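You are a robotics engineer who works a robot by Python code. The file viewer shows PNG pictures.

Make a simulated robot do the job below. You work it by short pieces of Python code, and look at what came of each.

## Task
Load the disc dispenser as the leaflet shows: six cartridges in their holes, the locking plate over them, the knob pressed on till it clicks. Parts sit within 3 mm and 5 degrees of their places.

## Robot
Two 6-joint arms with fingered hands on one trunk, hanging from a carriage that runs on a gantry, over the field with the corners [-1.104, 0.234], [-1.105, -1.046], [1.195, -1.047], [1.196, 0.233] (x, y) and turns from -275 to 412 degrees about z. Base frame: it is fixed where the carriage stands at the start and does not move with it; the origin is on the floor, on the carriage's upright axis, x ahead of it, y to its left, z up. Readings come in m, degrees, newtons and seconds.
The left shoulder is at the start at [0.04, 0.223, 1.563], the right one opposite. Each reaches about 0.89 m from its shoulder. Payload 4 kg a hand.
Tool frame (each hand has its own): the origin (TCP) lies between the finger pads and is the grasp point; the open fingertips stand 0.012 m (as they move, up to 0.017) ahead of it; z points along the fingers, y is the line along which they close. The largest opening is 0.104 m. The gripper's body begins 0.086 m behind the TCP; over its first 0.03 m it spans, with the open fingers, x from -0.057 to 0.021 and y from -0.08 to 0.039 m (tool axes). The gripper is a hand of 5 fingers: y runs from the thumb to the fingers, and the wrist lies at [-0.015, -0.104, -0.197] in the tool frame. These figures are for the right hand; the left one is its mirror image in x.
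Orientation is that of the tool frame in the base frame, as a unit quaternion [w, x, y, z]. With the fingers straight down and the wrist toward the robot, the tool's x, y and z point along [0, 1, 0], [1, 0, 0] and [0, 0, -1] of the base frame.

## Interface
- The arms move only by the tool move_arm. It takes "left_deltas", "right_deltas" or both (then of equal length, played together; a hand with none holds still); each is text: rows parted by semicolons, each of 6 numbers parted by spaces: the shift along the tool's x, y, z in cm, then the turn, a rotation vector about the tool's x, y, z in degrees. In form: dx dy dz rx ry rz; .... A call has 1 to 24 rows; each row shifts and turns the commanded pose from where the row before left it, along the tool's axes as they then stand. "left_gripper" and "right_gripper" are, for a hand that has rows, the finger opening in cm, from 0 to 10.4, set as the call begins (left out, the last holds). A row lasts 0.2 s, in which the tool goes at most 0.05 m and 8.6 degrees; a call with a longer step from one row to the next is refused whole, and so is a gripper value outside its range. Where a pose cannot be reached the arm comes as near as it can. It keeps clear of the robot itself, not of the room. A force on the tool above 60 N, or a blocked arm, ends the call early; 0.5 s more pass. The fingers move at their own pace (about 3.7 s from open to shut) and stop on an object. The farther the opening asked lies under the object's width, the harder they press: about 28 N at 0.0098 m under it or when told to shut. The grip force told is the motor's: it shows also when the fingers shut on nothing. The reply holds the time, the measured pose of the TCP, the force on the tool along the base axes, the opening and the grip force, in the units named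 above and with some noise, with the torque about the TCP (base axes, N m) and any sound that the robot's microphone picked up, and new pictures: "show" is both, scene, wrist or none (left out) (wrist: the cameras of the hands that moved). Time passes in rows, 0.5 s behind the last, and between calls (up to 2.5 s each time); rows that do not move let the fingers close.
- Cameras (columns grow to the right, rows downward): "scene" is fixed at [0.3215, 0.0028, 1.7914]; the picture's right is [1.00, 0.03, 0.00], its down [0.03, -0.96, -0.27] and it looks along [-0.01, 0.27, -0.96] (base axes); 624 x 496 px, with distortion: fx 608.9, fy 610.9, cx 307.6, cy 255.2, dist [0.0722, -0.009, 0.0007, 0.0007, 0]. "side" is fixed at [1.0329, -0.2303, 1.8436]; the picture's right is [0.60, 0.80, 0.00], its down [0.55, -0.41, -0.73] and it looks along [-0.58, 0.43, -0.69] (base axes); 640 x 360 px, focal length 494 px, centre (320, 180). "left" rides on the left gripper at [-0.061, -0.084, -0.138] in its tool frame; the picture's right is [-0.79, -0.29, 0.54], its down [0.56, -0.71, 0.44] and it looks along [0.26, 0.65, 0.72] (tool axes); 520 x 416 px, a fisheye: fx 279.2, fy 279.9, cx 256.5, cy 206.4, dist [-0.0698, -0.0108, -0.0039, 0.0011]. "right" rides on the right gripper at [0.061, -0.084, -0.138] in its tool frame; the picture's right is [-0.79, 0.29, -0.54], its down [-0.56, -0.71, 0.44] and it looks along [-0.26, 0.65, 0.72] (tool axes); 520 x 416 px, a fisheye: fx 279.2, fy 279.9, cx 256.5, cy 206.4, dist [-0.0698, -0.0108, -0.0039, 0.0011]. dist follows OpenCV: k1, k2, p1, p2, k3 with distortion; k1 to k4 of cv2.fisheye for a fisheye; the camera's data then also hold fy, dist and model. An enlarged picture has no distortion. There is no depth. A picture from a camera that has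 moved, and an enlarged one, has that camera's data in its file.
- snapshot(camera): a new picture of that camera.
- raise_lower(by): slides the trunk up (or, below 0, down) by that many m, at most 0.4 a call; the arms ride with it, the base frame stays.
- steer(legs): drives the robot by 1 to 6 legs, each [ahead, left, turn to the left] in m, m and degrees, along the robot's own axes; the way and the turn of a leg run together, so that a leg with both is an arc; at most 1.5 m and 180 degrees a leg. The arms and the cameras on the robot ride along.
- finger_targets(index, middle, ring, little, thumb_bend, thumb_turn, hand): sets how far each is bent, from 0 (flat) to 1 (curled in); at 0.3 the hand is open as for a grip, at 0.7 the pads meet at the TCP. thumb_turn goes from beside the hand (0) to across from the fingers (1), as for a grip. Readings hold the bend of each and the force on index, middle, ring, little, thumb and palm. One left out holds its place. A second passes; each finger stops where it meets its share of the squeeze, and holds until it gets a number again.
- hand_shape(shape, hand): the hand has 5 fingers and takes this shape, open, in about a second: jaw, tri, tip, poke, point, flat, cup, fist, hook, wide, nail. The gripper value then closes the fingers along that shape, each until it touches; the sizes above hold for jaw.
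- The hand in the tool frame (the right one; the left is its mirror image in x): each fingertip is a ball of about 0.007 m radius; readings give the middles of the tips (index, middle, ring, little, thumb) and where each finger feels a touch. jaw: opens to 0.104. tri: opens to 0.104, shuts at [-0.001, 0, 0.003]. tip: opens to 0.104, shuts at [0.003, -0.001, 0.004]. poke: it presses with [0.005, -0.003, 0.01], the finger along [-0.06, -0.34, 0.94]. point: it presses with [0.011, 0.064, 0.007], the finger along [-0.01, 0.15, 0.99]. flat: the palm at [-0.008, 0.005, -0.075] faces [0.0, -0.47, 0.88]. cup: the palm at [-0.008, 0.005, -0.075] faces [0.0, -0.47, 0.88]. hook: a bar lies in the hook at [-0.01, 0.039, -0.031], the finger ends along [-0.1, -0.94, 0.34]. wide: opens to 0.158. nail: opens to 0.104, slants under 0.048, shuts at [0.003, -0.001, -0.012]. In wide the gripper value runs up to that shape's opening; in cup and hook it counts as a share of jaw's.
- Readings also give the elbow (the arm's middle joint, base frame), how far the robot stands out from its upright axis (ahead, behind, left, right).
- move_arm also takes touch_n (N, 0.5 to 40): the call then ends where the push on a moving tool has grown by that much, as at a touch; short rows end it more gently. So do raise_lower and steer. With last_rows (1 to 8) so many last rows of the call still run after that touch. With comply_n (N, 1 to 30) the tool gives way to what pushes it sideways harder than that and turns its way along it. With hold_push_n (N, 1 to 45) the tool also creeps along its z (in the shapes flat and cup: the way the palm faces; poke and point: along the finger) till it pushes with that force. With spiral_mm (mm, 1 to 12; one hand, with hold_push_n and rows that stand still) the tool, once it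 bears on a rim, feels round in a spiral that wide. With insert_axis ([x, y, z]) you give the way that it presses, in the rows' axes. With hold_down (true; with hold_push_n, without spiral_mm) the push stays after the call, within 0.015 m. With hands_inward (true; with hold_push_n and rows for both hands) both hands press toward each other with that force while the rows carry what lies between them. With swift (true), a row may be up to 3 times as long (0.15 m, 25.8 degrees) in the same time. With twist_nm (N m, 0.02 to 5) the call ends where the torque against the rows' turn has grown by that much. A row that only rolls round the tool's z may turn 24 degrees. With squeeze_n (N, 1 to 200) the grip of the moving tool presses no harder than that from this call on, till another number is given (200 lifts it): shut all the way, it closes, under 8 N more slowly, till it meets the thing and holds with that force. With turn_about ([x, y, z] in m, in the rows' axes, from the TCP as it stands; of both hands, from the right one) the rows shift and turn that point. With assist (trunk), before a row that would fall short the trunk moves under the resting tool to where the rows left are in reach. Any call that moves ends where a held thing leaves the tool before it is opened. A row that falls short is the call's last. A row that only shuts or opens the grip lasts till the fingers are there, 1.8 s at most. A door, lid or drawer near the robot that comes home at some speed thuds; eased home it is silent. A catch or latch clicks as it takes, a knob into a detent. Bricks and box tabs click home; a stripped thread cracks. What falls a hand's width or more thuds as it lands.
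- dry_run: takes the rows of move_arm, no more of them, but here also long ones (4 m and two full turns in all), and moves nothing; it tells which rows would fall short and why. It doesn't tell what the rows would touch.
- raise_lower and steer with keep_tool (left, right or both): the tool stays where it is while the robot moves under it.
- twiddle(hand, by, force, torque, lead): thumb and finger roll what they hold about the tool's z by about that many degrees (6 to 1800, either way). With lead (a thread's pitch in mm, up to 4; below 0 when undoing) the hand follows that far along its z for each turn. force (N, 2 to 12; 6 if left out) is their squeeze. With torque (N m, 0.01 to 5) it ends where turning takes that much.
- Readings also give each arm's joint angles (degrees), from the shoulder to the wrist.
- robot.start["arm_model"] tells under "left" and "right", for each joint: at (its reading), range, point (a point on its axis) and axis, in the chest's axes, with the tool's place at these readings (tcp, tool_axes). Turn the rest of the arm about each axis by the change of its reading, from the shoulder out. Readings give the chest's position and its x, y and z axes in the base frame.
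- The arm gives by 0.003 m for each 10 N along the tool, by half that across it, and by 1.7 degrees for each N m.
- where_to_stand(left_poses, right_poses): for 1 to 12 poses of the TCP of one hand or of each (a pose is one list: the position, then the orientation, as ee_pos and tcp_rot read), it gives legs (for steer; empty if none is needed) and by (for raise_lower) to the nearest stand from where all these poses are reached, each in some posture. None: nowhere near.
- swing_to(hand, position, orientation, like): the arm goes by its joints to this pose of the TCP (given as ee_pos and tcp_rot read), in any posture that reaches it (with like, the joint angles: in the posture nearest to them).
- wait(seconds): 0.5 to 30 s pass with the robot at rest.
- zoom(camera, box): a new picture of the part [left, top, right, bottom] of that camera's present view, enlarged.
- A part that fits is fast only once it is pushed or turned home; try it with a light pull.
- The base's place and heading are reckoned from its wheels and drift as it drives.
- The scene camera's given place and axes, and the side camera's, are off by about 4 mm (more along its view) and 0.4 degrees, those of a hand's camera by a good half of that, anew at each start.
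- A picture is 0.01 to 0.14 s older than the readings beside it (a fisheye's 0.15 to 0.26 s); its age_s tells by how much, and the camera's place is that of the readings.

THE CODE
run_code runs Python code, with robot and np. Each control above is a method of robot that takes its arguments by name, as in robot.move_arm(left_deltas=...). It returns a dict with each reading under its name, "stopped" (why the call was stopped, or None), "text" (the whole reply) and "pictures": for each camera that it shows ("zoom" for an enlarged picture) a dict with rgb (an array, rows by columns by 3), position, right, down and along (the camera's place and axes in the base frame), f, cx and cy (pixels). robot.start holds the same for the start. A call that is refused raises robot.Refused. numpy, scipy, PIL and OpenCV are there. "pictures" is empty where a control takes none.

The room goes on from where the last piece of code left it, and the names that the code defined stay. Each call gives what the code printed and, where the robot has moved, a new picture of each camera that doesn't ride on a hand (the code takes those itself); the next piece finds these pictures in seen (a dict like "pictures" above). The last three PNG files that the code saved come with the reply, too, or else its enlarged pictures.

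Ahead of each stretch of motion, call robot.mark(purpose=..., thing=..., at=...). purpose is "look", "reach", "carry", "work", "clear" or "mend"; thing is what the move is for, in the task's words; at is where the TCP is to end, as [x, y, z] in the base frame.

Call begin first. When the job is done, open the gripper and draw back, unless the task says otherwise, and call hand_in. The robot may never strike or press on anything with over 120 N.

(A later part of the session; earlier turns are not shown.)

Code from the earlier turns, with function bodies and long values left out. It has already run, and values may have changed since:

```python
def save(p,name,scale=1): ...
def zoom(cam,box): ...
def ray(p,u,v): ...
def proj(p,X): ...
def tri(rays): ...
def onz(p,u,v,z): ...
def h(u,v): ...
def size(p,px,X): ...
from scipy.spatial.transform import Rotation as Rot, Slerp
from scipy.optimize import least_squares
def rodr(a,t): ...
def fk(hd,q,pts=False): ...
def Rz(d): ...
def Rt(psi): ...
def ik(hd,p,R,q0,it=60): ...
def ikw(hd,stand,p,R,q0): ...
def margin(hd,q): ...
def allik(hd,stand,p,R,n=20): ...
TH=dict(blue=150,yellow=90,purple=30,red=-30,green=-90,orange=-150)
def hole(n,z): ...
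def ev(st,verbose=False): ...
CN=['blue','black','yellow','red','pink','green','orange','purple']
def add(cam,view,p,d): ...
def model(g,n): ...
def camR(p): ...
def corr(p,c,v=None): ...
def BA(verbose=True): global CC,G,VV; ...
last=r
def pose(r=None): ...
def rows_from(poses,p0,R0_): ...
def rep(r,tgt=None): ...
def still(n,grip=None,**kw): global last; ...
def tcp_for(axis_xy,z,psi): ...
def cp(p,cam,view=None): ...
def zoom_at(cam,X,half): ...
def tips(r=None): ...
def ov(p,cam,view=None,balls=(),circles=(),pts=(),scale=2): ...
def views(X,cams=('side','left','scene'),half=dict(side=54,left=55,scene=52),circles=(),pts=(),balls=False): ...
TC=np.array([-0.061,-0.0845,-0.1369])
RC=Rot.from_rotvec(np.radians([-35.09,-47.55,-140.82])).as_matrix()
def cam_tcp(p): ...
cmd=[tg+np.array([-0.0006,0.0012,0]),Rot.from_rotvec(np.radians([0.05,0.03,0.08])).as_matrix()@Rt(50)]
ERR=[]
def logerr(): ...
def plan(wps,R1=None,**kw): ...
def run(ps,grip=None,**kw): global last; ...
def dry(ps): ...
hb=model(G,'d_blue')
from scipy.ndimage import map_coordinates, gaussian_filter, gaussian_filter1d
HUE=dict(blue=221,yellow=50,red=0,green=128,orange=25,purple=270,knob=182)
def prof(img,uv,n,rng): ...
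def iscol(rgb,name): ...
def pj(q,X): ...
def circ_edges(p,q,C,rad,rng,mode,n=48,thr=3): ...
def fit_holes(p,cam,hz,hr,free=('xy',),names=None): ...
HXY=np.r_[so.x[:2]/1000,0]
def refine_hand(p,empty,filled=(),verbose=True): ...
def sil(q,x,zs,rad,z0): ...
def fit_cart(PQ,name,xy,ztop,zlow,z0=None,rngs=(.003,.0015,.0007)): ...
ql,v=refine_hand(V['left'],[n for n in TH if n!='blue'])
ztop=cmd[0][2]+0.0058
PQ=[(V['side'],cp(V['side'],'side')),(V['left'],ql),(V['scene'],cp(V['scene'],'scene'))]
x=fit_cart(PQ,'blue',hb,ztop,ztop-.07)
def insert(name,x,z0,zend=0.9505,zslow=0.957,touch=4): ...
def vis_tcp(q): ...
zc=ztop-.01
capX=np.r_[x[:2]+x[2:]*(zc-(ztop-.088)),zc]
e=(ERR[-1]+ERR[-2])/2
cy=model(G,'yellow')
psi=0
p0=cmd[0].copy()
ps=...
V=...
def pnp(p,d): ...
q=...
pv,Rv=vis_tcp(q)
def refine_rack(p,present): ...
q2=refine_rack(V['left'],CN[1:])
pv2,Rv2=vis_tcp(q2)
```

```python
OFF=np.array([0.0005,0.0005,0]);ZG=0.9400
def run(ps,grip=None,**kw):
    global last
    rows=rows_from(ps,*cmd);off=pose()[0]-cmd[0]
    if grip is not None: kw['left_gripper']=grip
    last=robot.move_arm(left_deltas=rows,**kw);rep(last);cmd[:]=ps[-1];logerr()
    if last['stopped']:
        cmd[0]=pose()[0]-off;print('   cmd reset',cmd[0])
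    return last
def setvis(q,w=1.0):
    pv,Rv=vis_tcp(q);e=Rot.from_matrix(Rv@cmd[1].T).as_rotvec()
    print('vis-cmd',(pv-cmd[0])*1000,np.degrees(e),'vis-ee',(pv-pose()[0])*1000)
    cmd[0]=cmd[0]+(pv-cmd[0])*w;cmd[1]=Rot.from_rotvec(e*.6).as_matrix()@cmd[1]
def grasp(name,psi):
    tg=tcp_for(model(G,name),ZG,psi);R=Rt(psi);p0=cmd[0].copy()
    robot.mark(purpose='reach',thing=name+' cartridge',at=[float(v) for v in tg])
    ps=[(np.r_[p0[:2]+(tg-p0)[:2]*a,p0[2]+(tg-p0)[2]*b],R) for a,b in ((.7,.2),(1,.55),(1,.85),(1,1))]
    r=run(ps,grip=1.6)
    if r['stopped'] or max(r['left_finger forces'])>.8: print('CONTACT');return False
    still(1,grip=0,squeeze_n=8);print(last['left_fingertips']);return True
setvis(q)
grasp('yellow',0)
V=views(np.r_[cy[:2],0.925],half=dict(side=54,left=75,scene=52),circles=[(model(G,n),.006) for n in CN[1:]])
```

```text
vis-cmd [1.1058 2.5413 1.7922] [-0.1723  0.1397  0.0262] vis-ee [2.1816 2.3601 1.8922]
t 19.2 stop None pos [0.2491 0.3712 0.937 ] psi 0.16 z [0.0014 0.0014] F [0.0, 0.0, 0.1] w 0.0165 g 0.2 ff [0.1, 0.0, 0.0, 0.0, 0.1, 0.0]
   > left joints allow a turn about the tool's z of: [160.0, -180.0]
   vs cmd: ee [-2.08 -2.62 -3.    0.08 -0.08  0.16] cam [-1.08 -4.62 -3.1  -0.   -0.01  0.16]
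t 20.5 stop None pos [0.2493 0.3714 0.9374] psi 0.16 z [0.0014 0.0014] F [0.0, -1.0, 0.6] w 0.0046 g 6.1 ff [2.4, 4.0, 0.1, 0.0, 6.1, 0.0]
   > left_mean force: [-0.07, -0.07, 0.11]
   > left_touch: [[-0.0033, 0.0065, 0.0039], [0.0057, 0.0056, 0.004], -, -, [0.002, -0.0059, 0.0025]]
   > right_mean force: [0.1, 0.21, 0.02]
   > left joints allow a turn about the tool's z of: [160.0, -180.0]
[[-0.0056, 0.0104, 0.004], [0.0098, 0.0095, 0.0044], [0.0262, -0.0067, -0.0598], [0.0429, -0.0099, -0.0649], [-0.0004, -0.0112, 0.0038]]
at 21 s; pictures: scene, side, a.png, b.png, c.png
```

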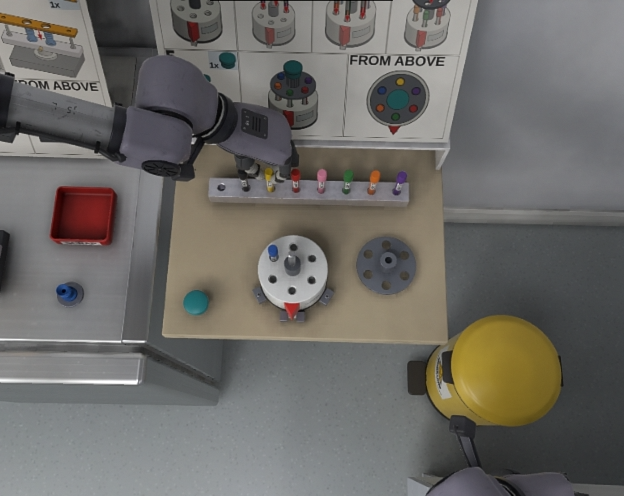

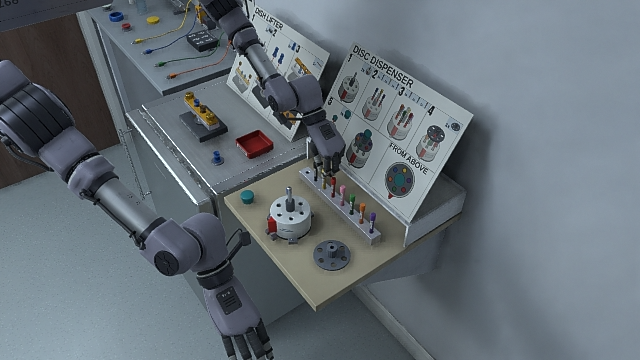

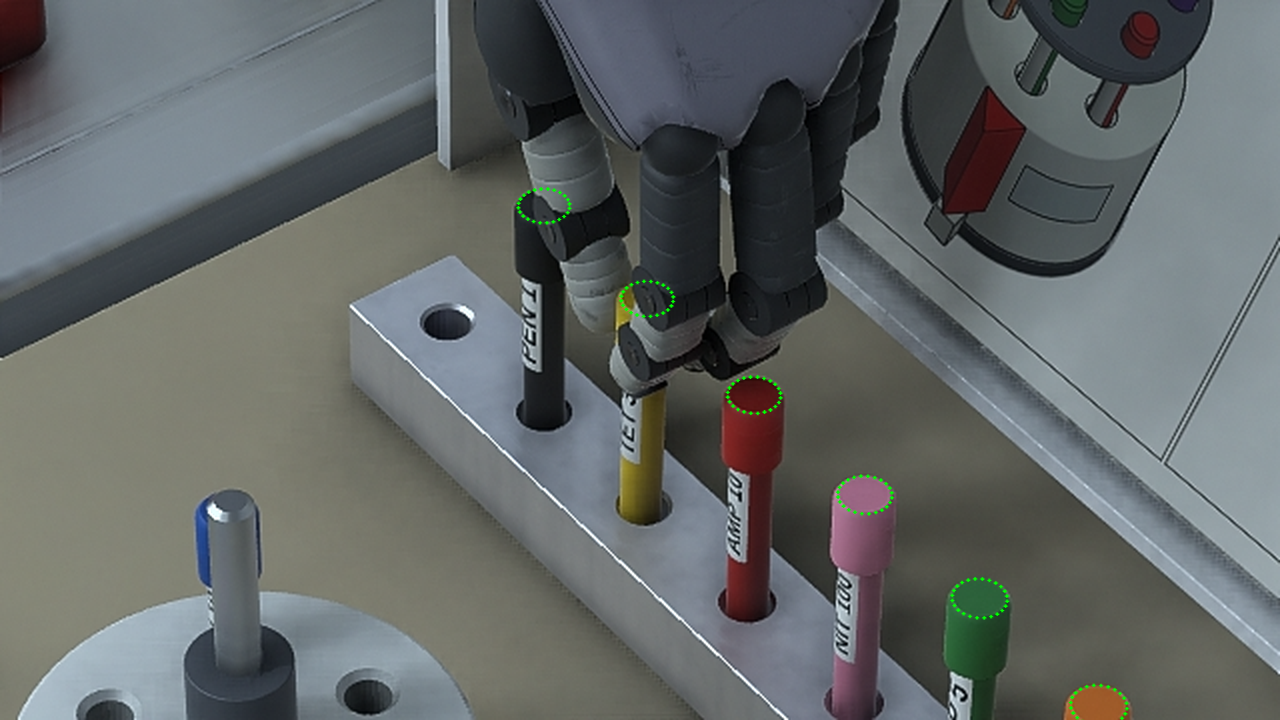

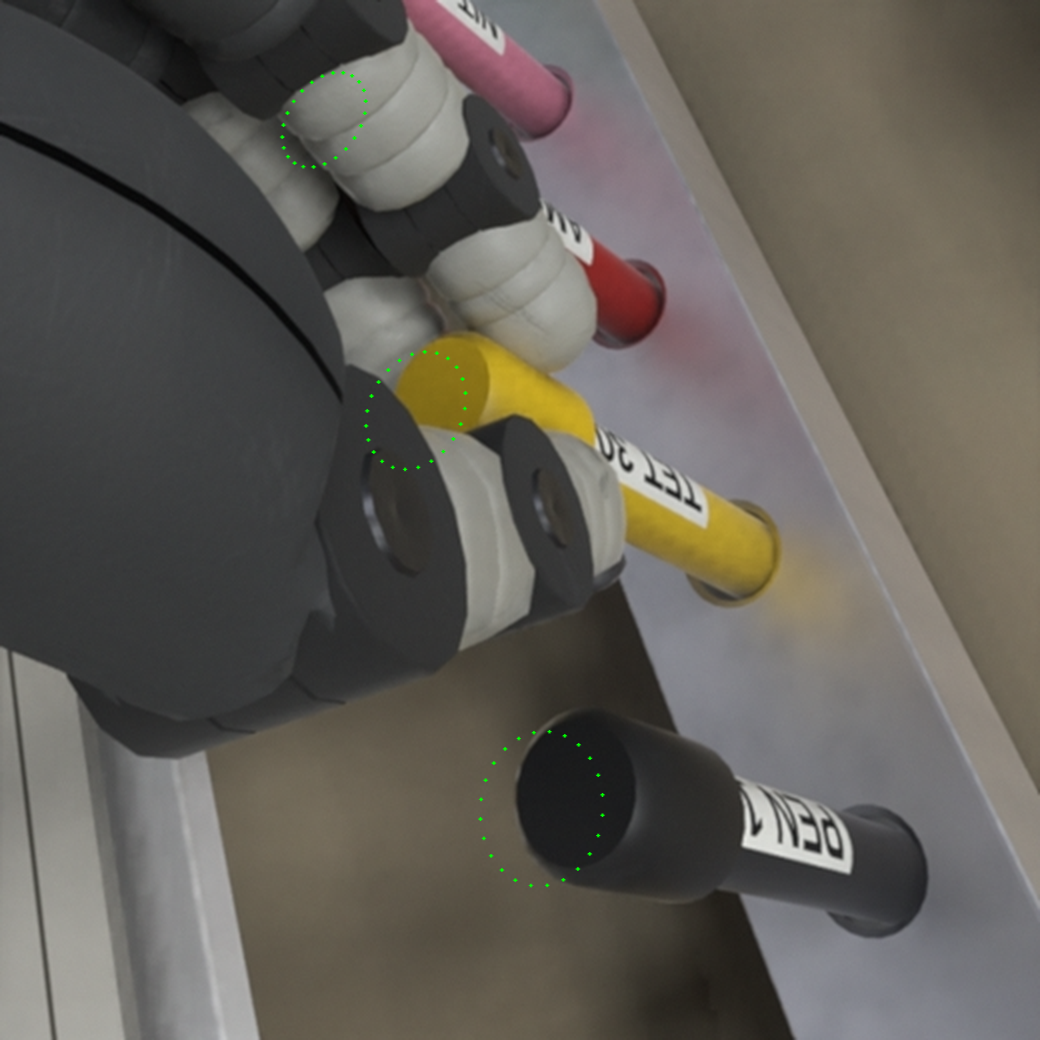

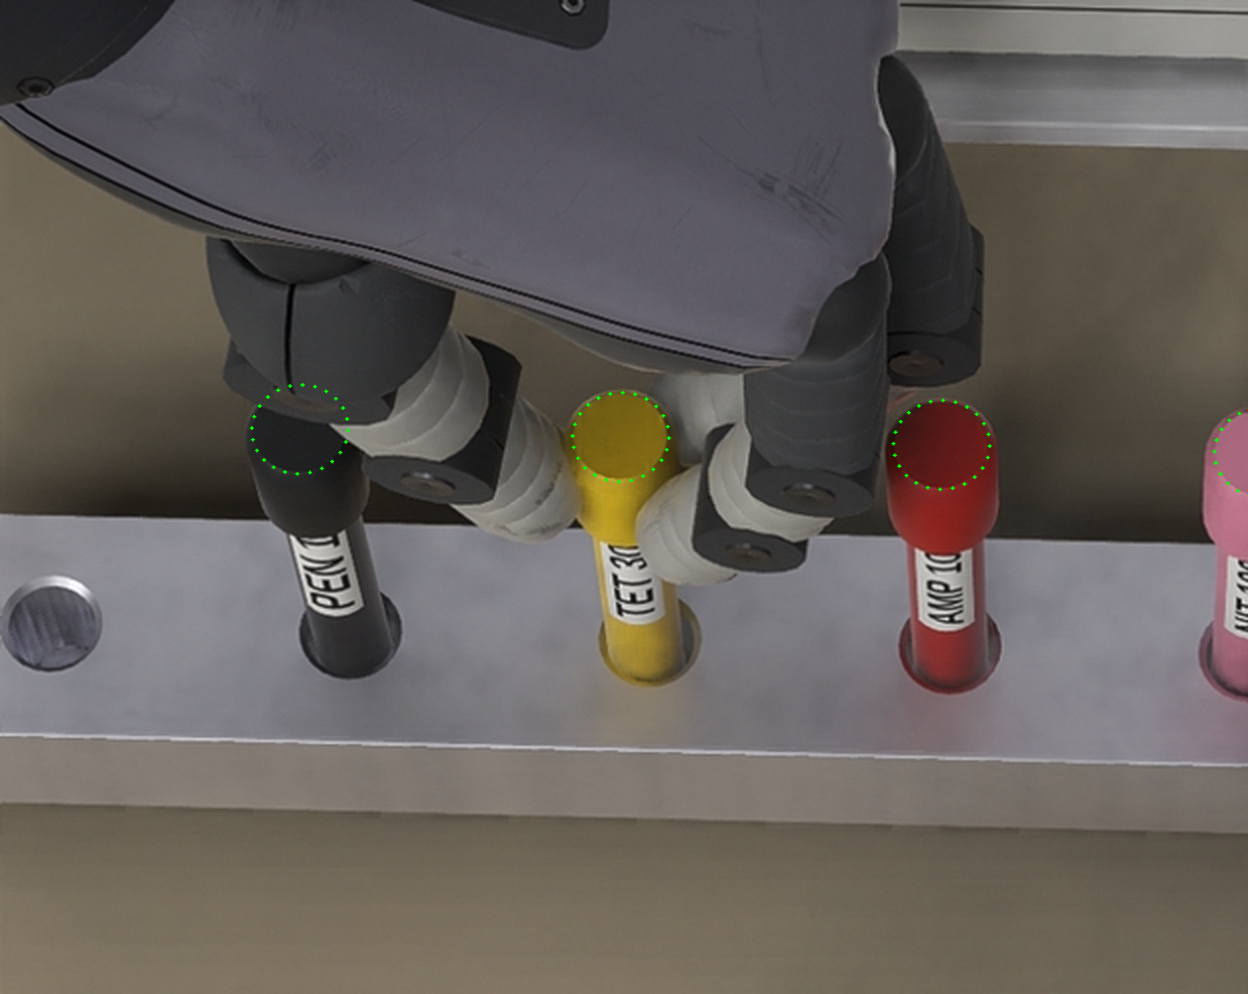

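```python
placed=['blue'];inrack=[n for n in CN if n!='blue']
def clearance(ps,name):
    obst=[(n,model(G,n),.007) for n in inrack if n!=name]+[(n+'*',np.r_[model(G,'d_'+n)[:2],.958],.007) for n in placed]+[('post',model(G,'post'),.005),('collar',model(G,'collar'),.012),('body',np.array([G['Dx'],G['Dy'],G['Dz']]),.053)]
    P_=np.array([cmd[0]]+[p for p,R in ps]);P_=np.concatenate([np.linspace(a,b,8) for a,b in zip(P_[:-1],P_[1:])]);out=[]
    for n,c,r_ in obst:
        dh=np.maximum(0,np.linalg.norm(P_[:,:2]-c[:2],axis=1)-r_-.005);dv=np.maximum(0,P_[:,2]-.085-c[2]);out.append((round(float(np.hypot(dh,dv).min())*1000),n))
    return sorted(out)[:4]
def carry(name,psi,via=(),zc=1.024,go=True,blend=None,rwin=(0,1)):
    hb=model(G,'d_'+name);tg=tcp_for(hb,1.009,psi);p0=cmd[0].copy();R=cmd[1]
    robot.mark(purpose='carry',thing=name+' cartridge',at=[float(v) for v in tcp_for(hb,0.954,psi)])
    lift=[(p0+[0,0,.004],R),(p0+[0,0,.014],R),(p0+[0,0,.03],R)]
    ps=lift+plan([np.r_[p0[:2],zc]]+list(via)+[np.r_[tg[:2],via[-1][2] if len(via) else zc],tg],Rt(psi),start=lift[-1],blend=blend or [.035]+[.04]*len(via)+[.012],step=.03,rwin=rwin)
    cl=clearance(ps,name);d=dry(ps);print(len(ps),cl,d.split('\n')[0])
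    if go and cl[0][0]>=8 and d.startswith('every row'):
        run(ps);return True
def measure(name,cams=(0,1,2)):
    global V,ql,ztop,PQ
    hb=model(G,'d_'+name);X=np.r_[hb[:2],0.955];V={}
    V['side']=zoom_at('side',X,60);V['scene']=zoom_at('scene',X,52);V['left']=zoom_at('left',np.r_[(hb[:2]+[G['Dx'],G['Dy']])/2,0.945],75)
    ql,v=refine_hand(V['left'],[n for n in TH if n!=name and n not in placed])
    pv,Rv=vis_tcp(ql);print('vis-cmd',(pv-cmd[0])*1000,'vis-ee',(pv-pose()[0])*1000)
    PQ=[(V['side'],cp(V['side'],'side')),(V['left'],ql),(V['scene'],cp(V['scene'],'scene'))]
    ztop=cmd[0][2]+0.004
    x=fit_cart(PQ[::2],name,pv+Rv@OFF,ztop,ztop-.07)
    x=fit_cart([PQ[i] for i in cams],name,pv+Rv@OFF,ztop,ztop-.07)
    print('tip off mm',(x[:2]-hb[:2])*1000);return x
if carry('yellow',0): x=measure('yellow')
```

```text
11 [(11, 'body'), (16, 'collar'), (20, 'blue*'), (23, 'post')] every row is in reach
t 23.2 stop None pos [0.2907 0.2639 1.0049] psi 0.16 z [0.0014 0.0014] F [0.2, -0.4, 0.0] w 0.0046 g 8.1 ff [3.4, 4.8, 0.0, 0.0, 7.9, 0.1]
   > left_touch: [[-0.0036, 0.0069, 0.0035], [0.0066, 0.0063, 0.0044], -, -, [0.0011, -0.0055, 0.0025]]
   > left joints allow a turn about the tool's z of: [130.0, -140.0]
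   vs cmd: ee [-0.07 -2.96 -4.1   0.08 -0.08  0.16] cam [ 1.43 -1.56 -2.6   0.13  0.02  0.15]
hand cam refine [-0.732  -0.6548 -1.1719 -0.7071  1.4583 -1.7032] 185 med 0.050511030890013145
vis-cmd [ 0.9412 -1.297  -1.1626] vis-ee [1.0152 1.6634 2.9374]
yellow axis at z 0.925 [0.292  0.2661] tilt deg [0.4747 1.1817] n [(41, 25), (9, 51)] med mm 0.042 sd mm [0.0657 0.0934]
yellow axis at z 0.925 [0.2924 0.2659] tilt deg [0.3964 0.9155] n [(42, 24), (33, 30), (8, 50)] med mm 0.162 sd mm [0.0836 0.0719]
tip off mm [ 1.1064 -1.4445]
at 23 s; pictures: scene, side, a.png, b.png, c.png
```

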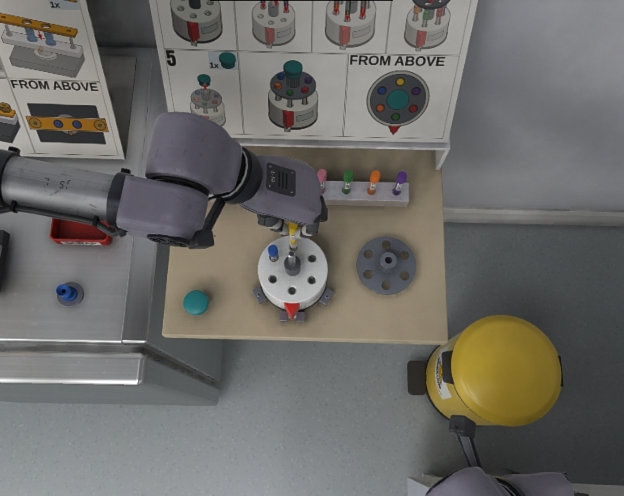

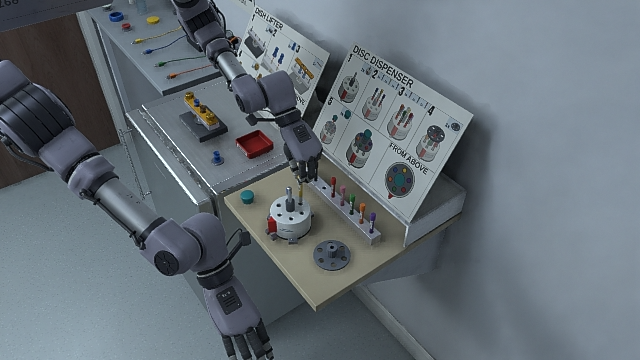

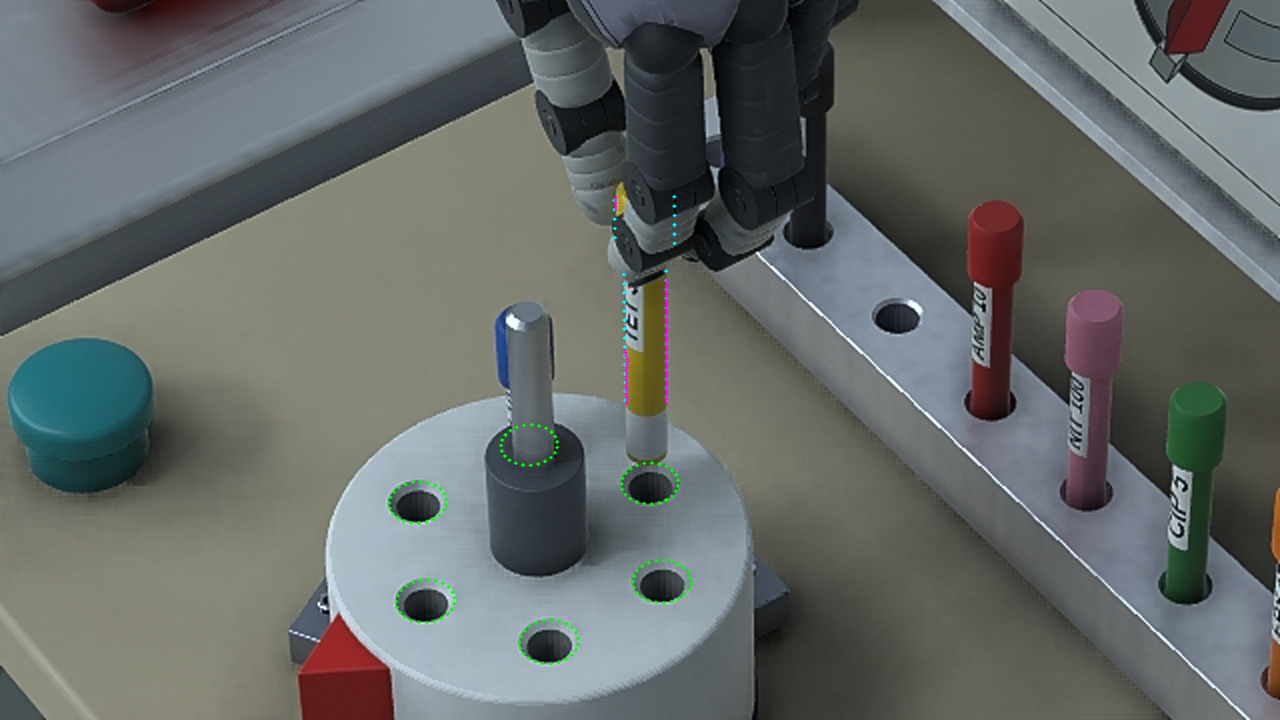

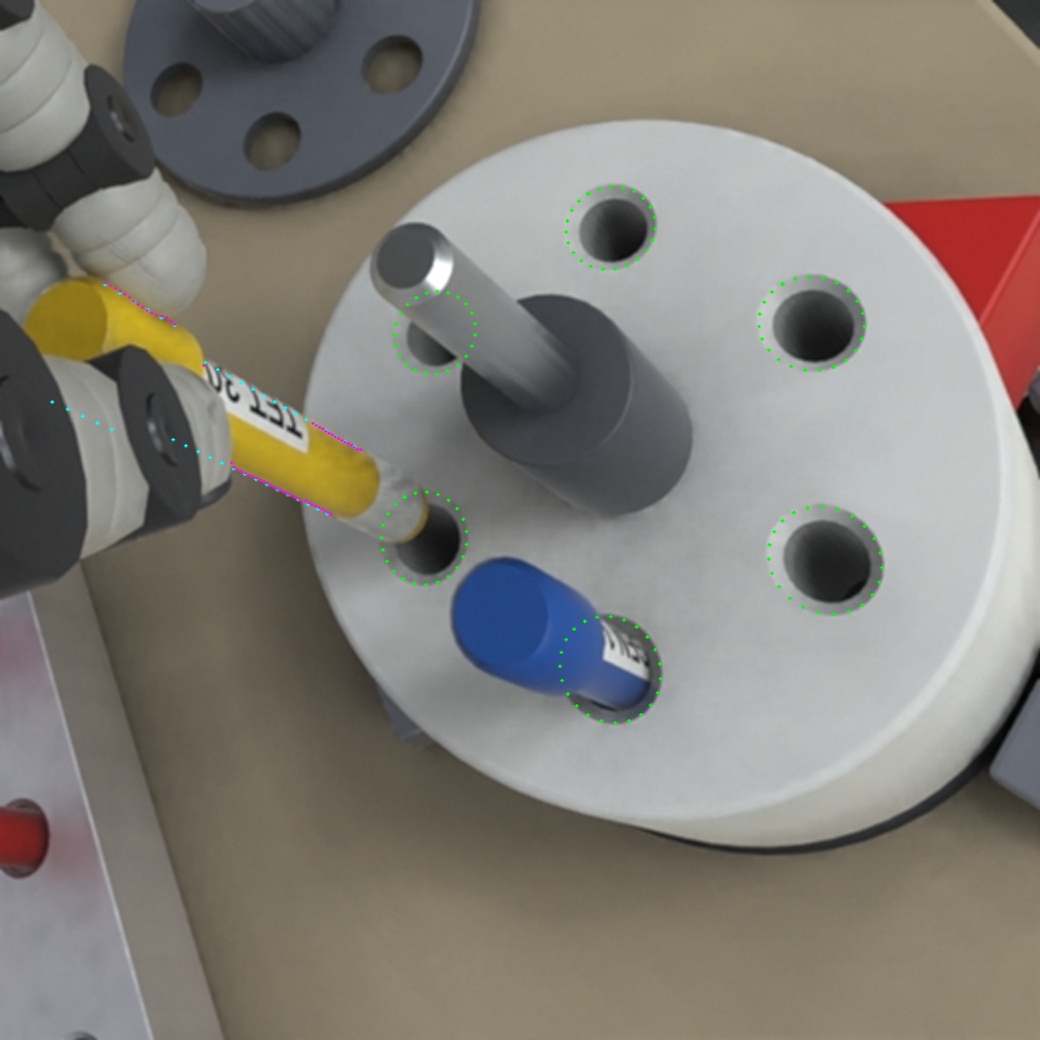

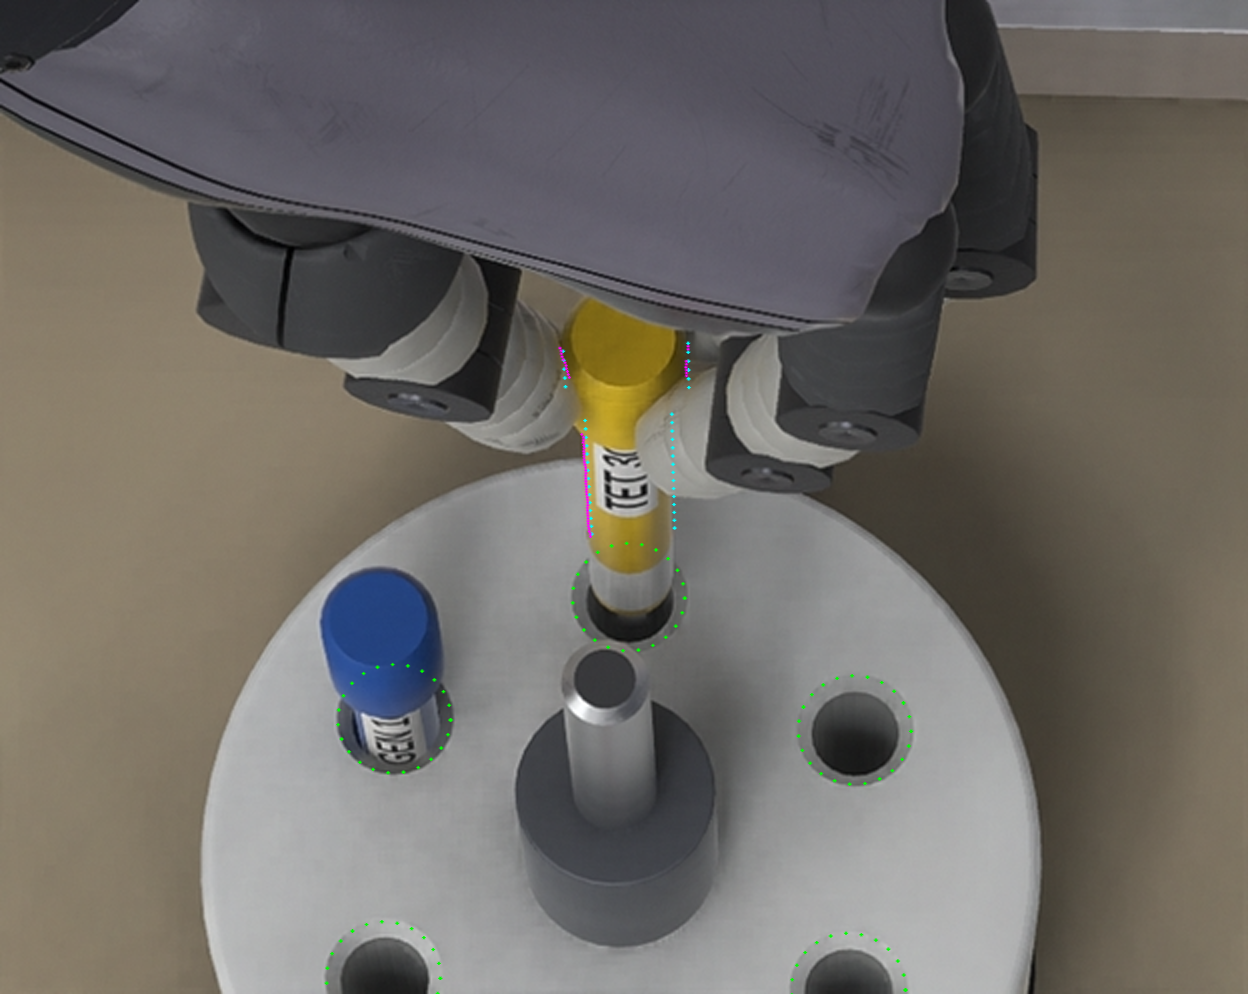

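```python
tp=tri([ray(PQ[0][1],*h(646.5,451)),ray(PQ[2][1],*h(631,577))]);print(tp)
x=np.r_[0.2921,0.2660,np.radians([.44,1.05])]
ze=cmd[0][2]-(tp[0][2]-0.8695);print(ze)
insert('yellow',x,0.925,zend=ze,zslow=ze+.006);print(last['left_fingertips'],last['left_torque'])
hb=model(G,'d_yellow')
V=views(np.r_[hb[:2],0.955],half=dict(side=60,left=65,scene=52),circles=[(np.r_[hb[:2],.958],.006)])
```

```text
(array([0.2919, 0.2662, 0.9255]), [0.00010718660148067551, 0.00010718660148048209])
0.9529884642017238
shift mm [-1.3791 -0.2225]
t 26.6 stop None pos [0.29   0.2646 0.9508] psi 0.24 z [0.0113 0.0198] F [-0.5, -0.4, -0.7] w 0.0045 g 7.1 ff [3.1, 5.4, 0.0, 0.0, 8.5, 0.0]
   > left_touch: [[-0.0026, 0.0057, 0.0037], [0.0072, 0.006, 0.004], -, -, [0.0017, -0.0057, 0.0027]]
   > left joints allow a turn about the tool's z of: [170.0, -170.0]
   vs cmd: ee [ 0.61 -2.04 -2.19  0.08 -0.21  0.24] cam [ 1.15 -2.65 -2.    0.18 -0.05  0.16]
[[-0.0063, 0.0094, 0.0037], [0.0105, 0.0097, 0.0043], [0.0269, -0.0036, -0.0659], [0.0438, -0.0071, -0.0704], [-0.0004, -0.0112, 0.0038]] [0.01, 0.01, -0.03]
at 27 s; pictures: scene, side, a.png, b.png, c.png
```

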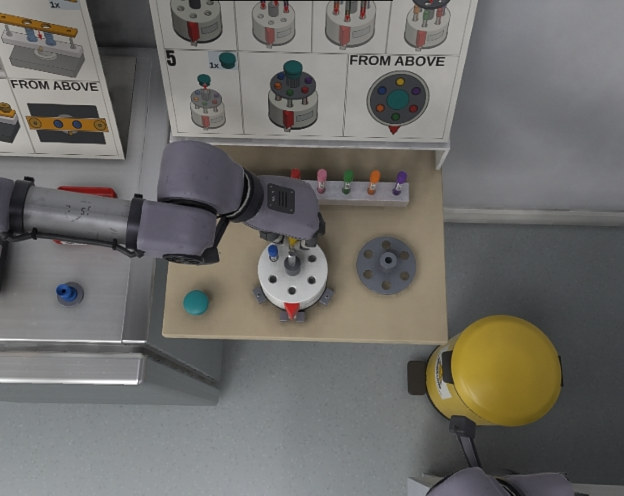

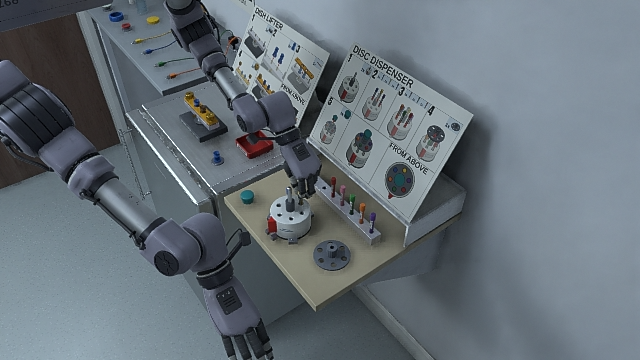

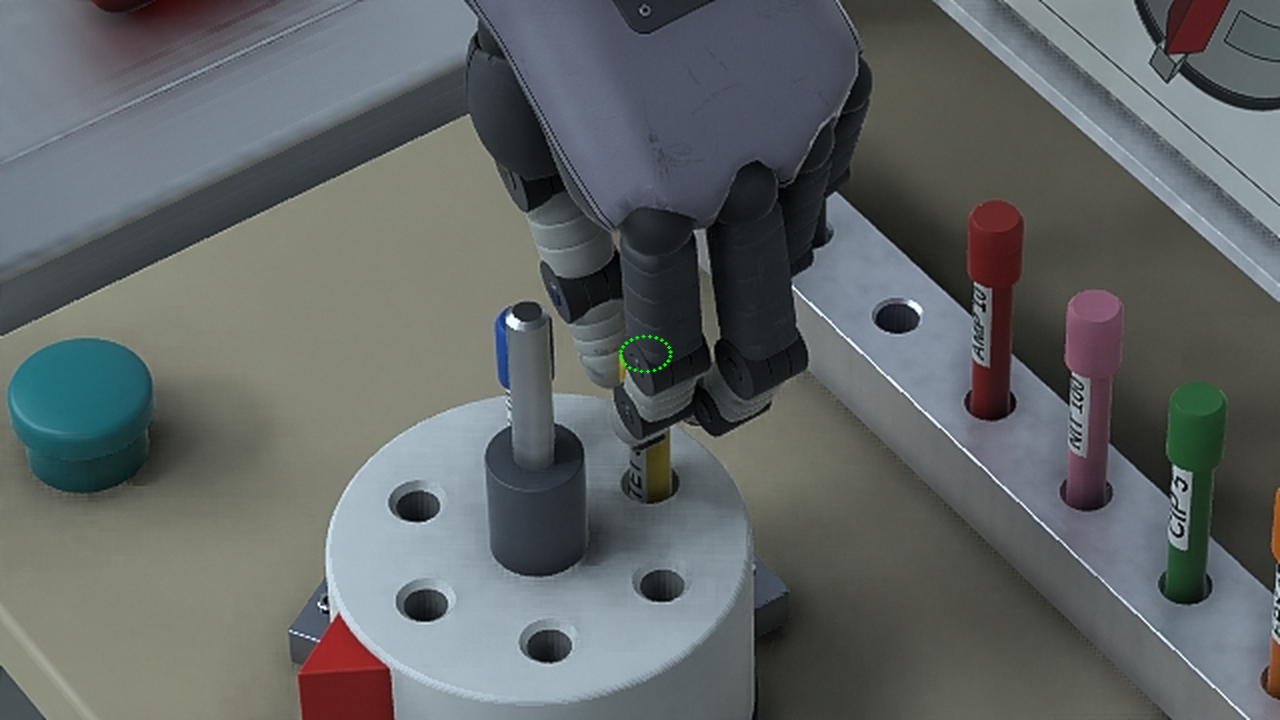

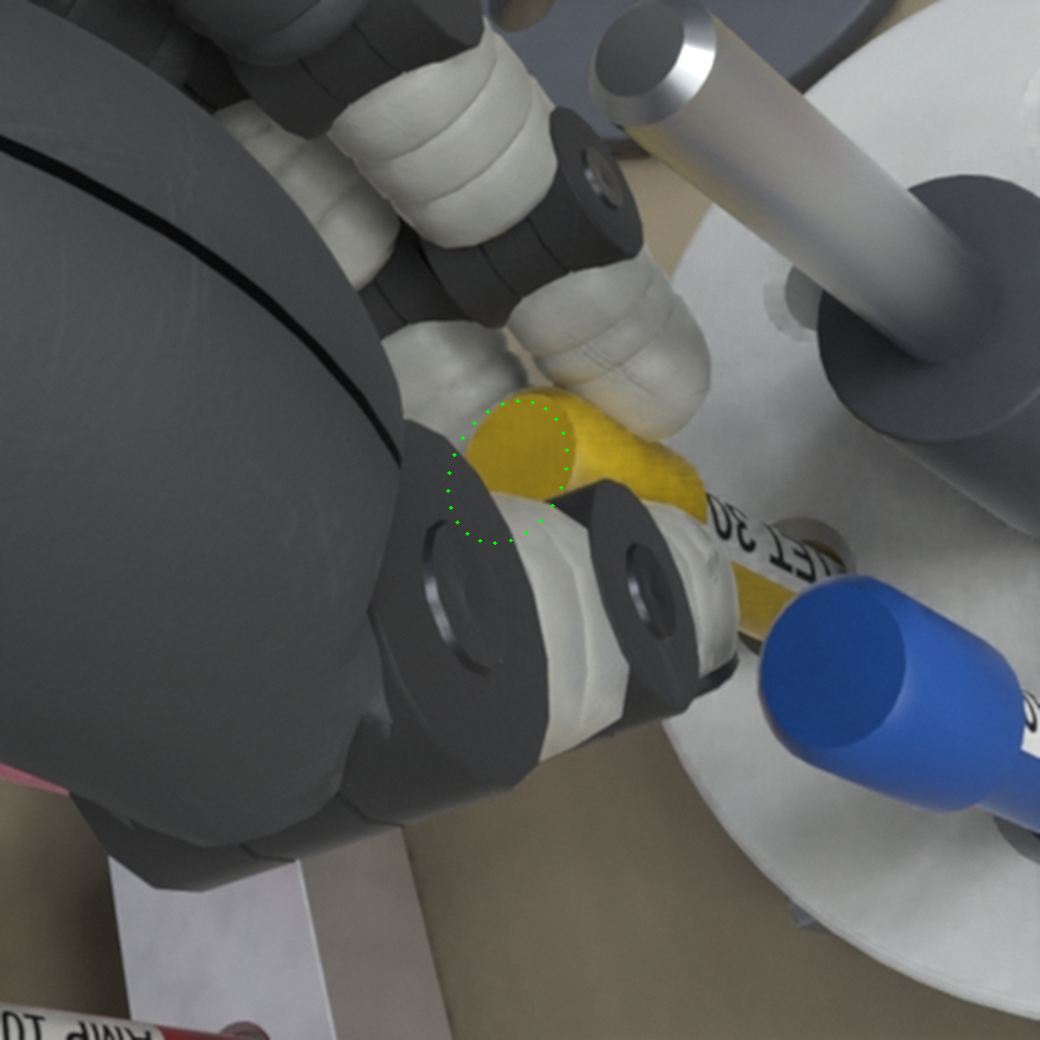

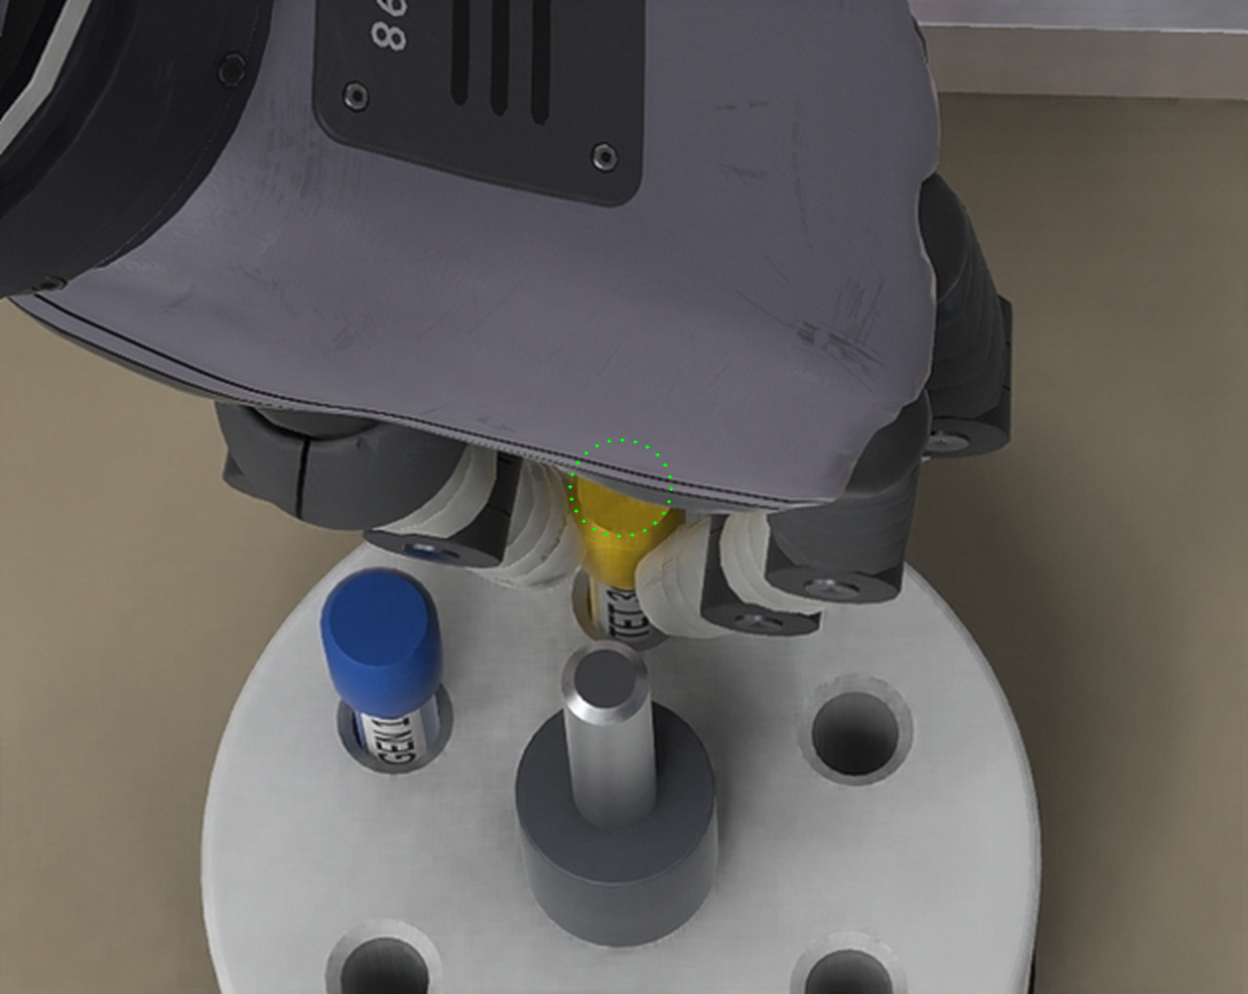

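```python
def release_and_next(prev,name,psi,grip=1.6,zc=1.015,rwin=(.16,.9),rstep=8,step=.032):
    global V
    if prev:
        robot.mark(purpose='clear',thing=prev+' cartridge',at=[float(v) for v in cmd[0]+[0,0,.03]])
        still(1,grip=grip);placed.append(prev);inrack.remove(prev)
    c=model(G,name);p0=cmd[0].copy()
    ps=[(p0+[0,0,.006],cmd[1]),(p0+[0,0,.02],cmd[1])]
    ps+=plan([np.r_[p0[:2],zc],tcp_for(c,zc-.01,psi),tcp_for(c,0.963,psi)],Rt(psi),start=ps[-1],blend=.03,rwin=rwin,step=step,rstep=rstep)
    d=dry(ps);print(len(ps),d.split('\n')[0])
    if last['left_width']>.010 and max(last['left_finger forces'])<.8 and d.startswith('every row'):
        robot.mark(purpose='reach',thing=name+' cartridge',at=[float(v) for v in tcp_for(c,ZG,psi)])
        run(ps,grip=None if grip==1.6 else 1.6)
        V=views(np.r_[c[:2],0.925],half=dict(side=70,left=85,scene=52),circles=[(model(G,n),.006) for n in inrack]+[(model(G,'h_'+n),.0068) for n in CN])
        sb=zoom('scene',[241,222,345,305]);save(ov(sb,'scene',circles=[(np.r_[model(G,'d_'+n)[:2],.958],.006) for n in placed]),'c.png')
release_and_next('yellow','purple',80,rwin=(.08,.9))
```

```text
t 28.1 stop None pos [0.2899 0.2648 0.951 ] psi 0.24 z [0.0113 0.0198] F [0.0, 0.4, 0.8] w 0.0157 g 0.1 ff [0.0, 0.0, 0.1, 0.0, 0.0, 0.0]
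   > left_mean force: [0.02, -0.05, -0.07]
   > right_mean force: [0.01, 0.09, -0.05]
   > left joints allow a turn about the tool's z of: [170.0, -170.0]
16 every row is in reach
t 32.4 stop None pos [0.4522 0.373  0.9631] psi 79.90 z [ 0.006  -0.0005] F [0.3, -0.1, -0.7] w 0.0156 g 0.0 ff [0.1, 0.1, 0.0, 0.1, 0.1, 0.1]
   > left joints allow a turn about the tool's z of: [130.0, -30.0]
   vs cmd: ee [ 0.12 -0.63  0.1  -0.03 -0.34 -0.1 ] cam [-1.88  0.08  0.    0.02 -0.41 -0.1 ]
at 32 s; pictures: scene, side, a.png, b.png, c.png
```

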